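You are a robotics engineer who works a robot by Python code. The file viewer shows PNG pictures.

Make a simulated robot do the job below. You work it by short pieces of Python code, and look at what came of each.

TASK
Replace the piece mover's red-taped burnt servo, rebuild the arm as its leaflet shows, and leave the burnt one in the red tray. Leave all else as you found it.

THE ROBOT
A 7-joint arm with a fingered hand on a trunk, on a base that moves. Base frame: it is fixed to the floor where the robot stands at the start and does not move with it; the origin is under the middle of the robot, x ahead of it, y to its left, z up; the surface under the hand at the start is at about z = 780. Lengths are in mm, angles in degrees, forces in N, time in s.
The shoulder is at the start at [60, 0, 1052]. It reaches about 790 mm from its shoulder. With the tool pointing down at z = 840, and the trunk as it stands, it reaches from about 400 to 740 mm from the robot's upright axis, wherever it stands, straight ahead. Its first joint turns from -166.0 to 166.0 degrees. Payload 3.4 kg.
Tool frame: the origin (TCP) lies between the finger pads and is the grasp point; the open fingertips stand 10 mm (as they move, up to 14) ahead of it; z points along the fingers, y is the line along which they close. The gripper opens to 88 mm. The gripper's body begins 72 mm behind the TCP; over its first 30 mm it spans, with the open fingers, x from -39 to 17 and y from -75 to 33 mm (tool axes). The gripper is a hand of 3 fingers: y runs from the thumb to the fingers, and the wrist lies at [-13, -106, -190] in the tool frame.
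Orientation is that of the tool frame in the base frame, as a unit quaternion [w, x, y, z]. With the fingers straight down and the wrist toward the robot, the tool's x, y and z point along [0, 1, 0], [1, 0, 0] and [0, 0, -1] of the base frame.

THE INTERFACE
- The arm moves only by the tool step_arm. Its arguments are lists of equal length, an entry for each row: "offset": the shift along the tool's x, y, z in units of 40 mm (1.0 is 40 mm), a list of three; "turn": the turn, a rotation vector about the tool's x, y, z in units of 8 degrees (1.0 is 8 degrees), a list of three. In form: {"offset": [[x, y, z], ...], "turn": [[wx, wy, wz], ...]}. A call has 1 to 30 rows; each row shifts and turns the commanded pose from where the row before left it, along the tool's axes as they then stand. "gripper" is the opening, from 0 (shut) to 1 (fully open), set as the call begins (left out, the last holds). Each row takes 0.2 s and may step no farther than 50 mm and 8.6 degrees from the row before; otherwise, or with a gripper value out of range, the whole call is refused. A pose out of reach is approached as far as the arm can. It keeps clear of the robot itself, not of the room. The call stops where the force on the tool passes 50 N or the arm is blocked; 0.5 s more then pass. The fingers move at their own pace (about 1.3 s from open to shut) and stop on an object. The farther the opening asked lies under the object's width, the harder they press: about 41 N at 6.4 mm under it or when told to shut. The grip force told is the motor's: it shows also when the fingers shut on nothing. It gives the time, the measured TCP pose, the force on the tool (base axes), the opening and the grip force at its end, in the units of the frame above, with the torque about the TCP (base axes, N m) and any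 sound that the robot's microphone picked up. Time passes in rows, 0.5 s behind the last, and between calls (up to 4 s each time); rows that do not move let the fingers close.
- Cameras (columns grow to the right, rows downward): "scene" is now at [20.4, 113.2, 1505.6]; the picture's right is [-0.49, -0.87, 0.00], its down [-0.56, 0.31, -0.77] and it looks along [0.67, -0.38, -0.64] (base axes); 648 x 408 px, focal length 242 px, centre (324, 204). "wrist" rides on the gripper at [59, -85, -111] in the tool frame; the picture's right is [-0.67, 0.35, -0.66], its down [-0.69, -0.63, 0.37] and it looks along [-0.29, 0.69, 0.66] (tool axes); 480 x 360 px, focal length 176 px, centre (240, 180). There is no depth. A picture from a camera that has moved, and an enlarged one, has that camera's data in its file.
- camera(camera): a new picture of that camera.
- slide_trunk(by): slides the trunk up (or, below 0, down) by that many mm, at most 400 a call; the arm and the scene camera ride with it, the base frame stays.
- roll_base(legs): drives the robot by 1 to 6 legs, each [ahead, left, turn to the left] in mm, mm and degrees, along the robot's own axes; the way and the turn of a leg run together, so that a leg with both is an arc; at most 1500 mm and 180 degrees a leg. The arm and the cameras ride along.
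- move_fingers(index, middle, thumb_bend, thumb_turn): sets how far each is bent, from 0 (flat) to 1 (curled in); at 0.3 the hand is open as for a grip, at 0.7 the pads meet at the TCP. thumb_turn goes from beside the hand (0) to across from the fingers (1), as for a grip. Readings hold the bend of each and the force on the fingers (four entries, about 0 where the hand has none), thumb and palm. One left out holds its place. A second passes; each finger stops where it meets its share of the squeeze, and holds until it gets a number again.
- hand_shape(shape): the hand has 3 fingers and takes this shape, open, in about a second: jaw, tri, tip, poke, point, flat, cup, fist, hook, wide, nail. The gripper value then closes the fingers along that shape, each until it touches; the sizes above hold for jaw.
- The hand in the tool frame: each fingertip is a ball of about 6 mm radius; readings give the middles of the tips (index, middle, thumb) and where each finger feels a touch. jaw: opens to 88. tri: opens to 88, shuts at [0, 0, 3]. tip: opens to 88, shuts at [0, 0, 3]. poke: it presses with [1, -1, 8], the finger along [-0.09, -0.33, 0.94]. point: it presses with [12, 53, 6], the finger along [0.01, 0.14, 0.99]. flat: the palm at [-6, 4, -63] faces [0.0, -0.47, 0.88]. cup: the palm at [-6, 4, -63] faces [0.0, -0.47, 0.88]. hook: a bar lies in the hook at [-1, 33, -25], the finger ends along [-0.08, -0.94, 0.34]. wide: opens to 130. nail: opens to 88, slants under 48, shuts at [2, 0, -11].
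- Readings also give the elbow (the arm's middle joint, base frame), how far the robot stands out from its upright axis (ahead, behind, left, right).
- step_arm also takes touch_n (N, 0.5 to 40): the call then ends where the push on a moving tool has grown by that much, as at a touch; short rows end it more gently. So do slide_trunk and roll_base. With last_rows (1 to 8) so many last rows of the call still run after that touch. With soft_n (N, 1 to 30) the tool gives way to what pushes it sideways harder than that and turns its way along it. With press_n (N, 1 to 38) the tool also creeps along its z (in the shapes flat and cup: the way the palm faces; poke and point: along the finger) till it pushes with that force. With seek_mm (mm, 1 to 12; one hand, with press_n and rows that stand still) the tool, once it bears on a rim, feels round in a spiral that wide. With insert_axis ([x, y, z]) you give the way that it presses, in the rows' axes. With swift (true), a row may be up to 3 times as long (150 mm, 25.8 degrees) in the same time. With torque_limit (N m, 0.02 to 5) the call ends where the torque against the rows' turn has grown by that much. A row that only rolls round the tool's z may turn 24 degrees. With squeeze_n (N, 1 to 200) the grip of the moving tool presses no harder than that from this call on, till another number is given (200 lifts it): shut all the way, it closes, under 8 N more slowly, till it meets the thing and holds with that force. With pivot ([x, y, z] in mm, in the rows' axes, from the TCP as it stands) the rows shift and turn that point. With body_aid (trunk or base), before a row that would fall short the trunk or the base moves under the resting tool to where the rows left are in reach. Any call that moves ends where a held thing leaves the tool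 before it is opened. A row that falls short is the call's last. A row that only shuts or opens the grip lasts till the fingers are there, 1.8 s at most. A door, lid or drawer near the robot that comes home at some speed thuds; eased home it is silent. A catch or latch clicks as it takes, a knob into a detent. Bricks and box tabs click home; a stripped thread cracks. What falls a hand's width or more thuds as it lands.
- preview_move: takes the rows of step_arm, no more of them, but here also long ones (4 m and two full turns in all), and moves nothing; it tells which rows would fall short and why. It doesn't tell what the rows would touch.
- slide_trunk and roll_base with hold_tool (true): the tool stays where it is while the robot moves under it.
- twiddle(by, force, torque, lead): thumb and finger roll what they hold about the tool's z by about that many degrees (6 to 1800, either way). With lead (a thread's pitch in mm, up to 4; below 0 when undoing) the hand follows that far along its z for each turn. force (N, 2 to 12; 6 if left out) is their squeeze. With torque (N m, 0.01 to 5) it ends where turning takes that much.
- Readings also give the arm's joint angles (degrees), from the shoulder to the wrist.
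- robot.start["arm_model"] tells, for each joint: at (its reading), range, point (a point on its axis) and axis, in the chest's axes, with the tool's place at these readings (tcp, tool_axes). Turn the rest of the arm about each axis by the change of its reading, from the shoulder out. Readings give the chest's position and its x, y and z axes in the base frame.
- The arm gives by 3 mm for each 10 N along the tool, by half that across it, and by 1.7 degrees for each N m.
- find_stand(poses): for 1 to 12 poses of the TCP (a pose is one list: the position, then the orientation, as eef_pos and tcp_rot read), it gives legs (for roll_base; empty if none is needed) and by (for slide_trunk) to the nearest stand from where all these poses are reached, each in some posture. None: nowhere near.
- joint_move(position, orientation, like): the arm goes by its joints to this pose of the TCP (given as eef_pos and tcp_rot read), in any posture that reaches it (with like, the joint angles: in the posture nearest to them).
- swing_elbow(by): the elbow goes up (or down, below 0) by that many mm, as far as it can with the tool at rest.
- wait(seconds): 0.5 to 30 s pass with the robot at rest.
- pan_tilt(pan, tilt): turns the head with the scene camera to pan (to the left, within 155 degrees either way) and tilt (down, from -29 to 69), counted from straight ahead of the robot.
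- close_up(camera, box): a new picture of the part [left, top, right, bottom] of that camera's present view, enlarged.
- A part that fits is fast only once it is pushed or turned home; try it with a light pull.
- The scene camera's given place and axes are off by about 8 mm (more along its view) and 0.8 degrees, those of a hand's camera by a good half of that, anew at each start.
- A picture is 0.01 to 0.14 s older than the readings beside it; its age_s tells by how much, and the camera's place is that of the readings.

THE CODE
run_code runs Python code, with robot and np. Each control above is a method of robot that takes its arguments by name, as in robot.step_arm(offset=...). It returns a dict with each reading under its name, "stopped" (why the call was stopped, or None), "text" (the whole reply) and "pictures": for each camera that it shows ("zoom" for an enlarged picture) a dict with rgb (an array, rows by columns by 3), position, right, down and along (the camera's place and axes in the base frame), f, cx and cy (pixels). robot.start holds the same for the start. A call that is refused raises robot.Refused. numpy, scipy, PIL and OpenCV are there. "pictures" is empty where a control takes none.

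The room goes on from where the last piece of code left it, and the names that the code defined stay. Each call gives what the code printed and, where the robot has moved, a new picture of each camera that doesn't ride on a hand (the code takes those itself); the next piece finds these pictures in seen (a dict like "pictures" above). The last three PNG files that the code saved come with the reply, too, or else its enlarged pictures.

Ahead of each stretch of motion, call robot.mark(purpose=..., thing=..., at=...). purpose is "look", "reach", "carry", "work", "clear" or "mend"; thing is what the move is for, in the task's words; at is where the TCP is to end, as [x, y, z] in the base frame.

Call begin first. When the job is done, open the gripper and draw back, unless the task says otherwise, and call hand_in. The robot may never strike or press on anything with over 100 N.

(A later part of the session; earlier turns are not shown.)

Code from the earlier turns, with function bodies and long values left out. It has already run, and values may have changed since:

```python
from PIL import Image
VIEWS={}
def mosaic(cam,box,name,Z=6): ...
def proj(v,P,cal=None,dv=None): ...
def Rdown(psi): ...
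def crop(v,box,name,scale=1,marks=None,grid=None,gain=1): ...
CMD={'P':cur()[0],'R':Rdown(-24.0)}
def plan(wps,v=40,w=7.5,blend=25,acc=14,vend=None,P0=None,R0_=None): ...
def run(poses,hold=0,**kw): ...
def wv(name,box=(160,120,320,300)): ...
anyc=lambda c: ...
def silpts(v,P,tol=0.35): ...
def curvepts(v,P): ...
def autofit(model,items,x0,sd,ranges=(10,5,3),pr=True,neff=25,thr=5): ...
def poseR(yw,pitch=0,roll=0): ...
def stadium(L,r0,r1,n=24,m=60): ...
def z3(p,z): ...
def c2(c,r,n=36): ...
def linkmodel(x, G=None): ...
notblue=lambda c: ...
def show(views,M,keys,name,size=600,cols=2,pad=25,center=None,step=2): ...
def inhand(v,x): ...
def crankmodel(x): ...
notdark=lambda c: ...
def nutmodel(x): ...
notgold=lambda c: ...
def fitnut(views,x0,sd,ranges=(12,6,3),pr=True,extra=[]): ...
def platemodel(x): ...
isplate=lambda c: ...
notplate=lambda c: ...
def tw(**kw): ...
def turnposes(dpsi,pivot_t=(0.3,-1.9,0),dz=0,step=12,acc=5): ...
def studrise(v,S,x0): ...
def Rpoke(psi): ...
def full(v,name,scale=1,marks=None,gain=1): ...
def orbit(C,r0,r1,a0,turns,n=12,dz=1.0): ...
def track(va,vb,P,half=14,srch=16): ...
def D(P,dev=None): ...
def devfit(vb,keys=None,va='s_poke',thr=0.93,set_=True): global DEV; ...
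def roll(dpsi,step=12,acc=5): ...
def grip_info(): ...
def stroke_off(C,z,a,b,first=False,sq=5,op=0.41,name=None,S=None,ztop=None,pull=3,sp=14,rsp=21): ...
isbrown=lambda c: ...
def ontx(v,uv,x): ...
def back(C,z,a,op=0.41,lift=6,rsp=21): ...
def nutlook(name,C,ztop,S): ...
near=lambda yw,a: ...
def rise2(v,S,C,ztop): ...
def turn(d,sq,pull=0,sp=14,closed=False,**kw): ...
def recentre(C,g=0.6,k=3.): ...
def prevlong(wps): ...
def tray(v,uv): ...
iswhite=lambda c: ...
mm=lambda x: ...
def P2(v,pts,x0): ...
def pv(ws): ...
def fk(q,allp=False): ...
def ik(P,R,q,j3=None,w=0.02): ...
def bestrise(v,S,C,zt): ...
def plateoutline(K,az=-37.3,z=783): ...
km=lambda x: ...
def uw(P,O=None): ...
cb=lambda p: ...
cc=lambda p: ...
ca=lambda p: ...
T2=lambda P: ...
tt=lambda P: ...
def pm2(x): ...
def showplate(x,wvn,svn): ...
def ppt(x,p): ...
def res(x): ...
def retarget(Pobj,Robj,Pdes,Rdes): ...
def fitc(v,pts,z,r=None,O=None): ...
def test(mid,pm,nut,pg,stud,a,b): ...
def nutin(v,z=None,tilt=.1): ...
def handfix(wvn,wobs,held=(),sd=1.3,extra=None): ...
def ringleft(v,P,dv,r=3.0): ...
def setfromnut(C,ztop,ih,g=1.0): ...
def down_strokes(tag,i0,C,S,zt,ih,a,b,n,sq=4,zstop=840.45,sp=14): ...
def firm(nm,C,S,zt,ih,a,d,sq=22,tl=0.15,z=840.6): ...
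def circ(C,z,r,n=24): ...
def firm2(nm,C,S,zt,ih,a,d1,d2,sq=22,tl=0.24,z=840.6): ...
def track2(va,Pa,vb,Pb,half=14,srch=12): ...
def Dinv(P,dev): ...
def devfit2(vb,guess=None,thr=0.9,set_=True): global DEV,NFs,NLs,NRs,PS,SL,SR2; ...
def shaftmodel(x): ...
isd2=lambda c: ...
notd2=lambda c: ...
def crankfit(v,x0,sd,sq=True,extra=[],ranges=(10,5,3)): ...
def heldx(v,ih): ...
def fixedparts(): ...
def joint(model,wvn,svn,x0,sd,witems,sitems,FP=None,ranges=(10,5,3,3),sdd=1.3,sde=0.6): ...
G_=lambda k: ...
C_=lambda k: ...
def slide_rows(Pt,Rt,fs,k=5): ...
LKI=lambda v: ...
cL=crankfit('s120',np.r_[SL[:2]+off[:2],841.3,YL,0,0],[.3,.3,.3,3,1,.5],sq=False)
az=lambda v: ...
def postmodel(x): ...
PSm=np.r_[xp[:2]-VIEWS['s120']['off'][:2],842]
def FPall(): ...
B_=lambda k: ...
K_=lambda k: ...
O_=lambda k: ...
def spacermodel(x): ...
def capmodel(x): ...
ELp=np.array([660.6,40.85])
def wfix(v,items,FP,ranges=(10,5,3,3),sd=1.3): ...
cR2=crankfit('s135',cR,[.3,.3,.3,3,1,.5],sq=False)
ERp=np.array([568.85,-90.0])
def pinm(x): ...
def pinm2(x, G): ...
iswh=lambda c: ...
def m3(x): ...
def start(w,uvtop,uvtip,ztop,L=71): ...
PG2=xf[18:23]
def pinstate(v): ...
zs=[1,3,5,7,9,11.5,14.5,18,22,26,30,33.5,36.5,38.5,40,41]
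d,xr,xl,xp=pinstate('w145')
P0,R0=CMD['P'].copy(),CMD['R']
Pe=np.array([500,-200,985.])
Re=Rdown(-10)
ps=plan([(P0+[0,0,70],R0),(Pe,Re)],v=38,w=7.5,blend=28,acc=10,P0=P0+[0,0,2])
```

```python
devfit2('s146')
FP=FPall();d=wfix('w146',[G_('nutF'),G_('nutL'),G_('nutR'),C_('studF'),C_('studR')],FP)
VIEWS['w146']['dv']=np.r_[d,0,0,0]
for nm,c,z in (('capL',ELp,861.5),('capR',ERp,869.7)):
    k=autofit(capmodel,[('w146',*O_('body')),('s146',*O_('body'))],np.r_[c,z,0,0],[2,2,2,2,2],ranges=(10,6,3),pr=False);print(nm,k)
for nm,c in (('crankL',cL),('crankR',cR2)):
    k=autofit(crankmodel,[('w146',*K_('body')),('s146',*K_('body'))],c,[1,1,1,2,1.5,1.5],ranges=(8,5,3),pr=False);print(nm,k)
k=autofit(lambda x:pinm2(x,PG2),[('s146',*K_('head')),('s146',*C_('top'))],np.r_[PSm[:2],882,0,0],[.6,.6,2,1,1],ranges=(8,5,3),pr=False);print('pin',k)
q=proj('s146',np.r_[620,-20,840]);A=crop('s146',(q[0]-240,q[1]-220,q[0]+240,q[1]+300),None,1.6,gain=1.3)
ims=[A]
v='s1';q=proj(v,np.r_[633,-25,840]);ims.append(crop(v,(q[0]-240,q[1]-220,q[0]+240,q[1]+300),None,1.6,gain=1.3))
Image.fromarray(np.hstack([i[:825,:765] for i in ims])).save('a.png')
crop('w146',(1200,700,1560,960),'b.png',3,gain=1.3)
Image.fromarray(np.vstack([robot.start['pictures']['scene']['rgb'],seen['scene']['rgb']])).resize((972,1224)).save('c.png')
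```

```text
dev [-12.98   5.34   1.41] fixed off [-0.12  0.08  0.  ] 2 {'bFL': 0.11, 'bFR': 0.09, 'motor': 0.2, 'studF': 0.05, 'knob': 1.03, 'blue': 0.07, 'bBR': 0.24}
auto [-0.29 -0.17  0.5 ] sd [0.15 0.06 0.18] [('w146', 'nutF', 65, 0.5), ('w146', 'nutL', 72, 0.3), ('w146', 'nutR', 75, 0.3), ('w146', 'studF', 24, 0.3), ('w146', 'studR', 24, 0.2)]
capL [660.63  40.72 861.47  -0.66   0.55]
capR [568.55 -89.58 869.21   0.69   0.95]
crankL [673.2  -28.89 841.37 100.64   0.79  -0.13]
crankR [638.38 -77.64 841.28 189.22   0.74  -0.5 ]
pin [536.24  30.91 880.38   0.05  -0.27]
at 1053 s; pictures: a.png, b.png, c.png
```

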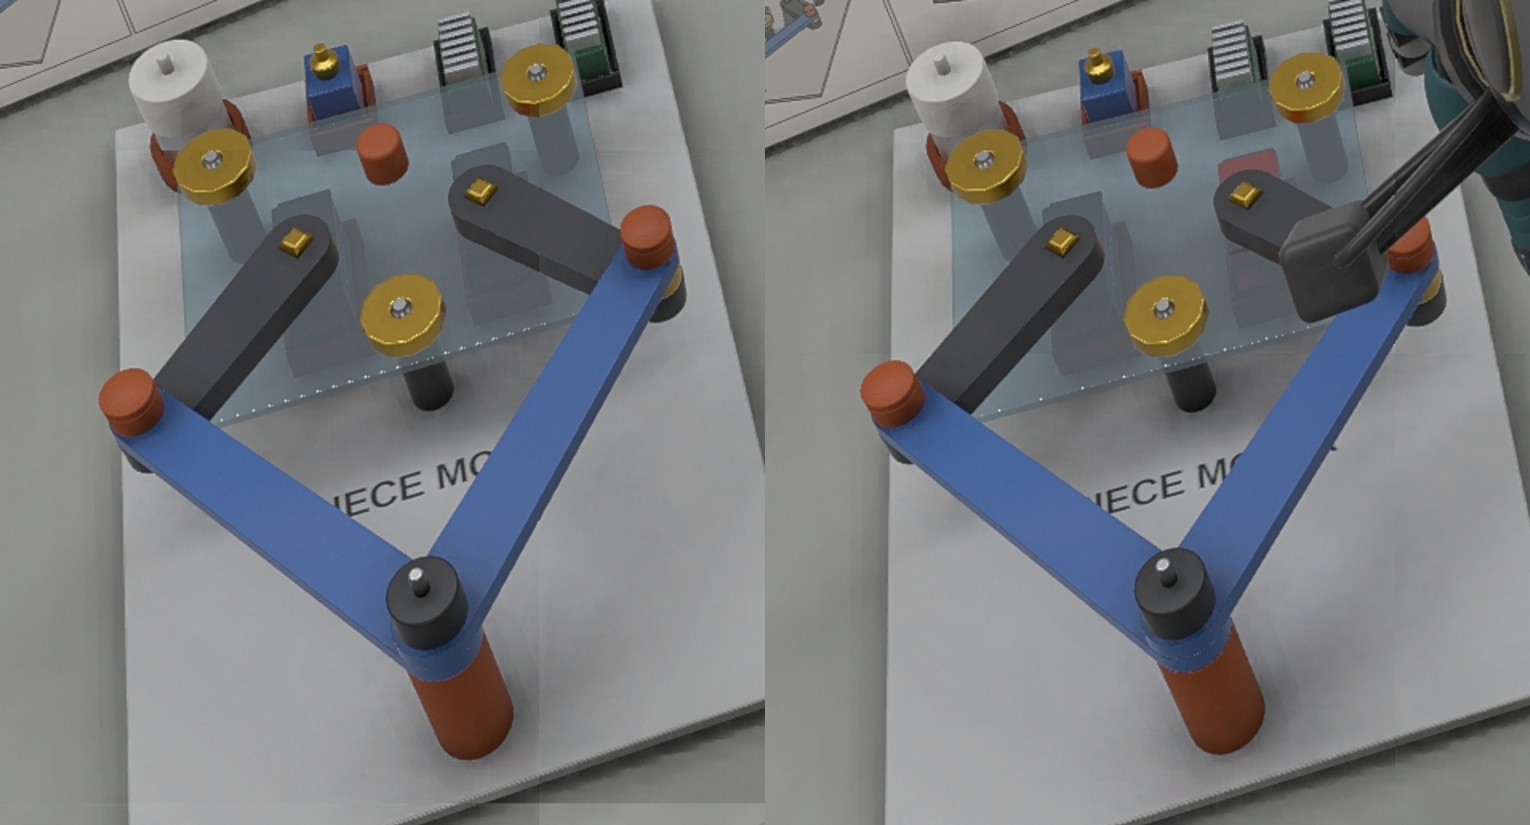

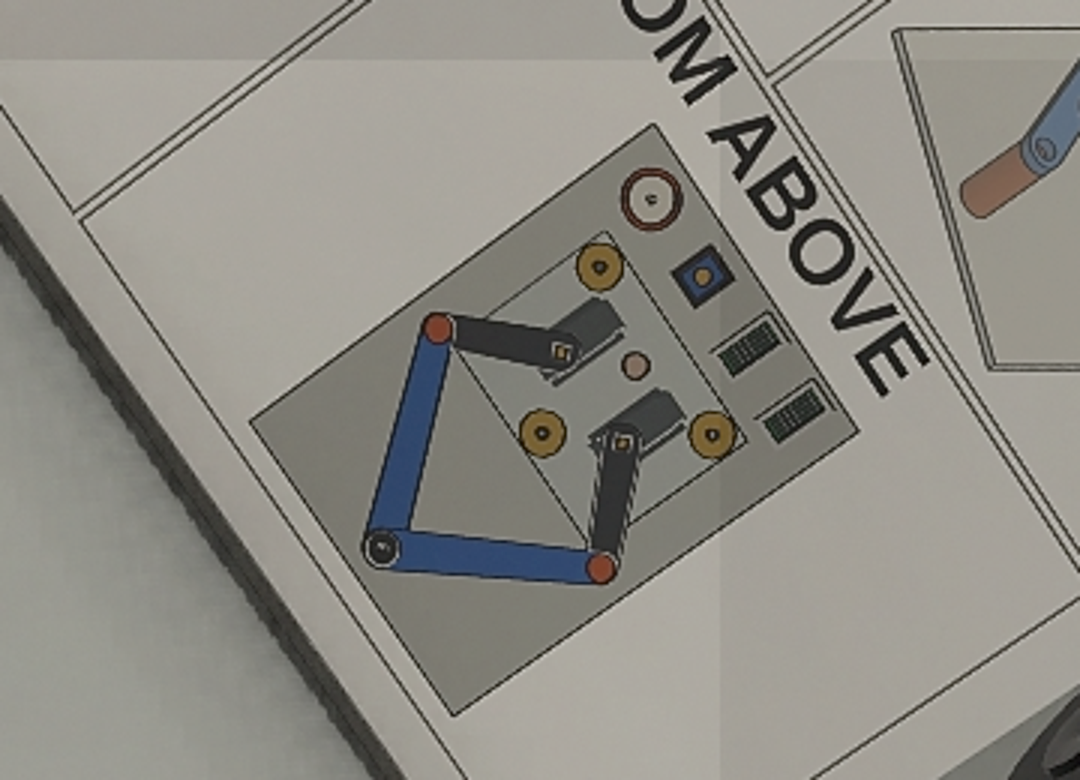

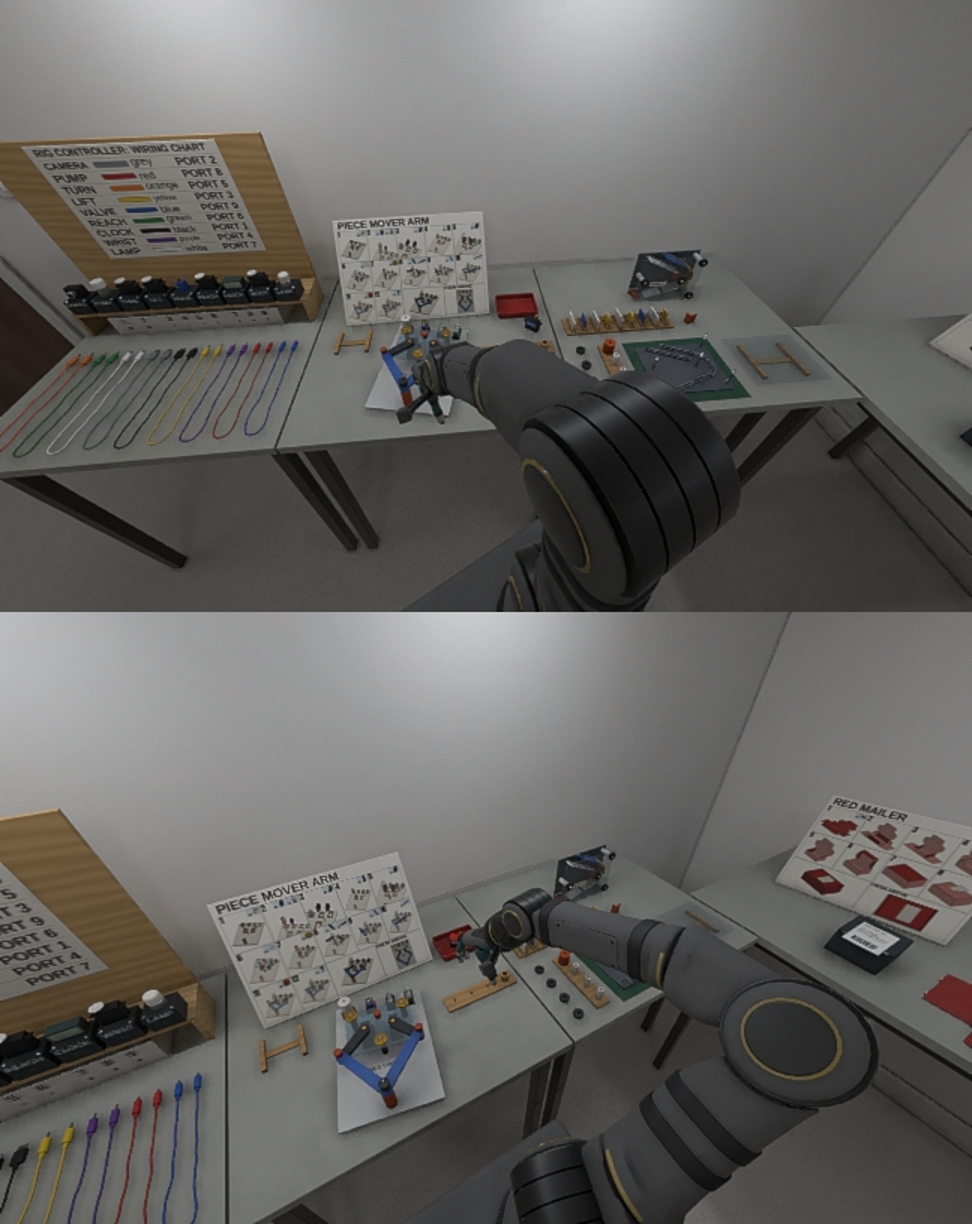

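Request:
hand_in()

```text
Handed in.
```

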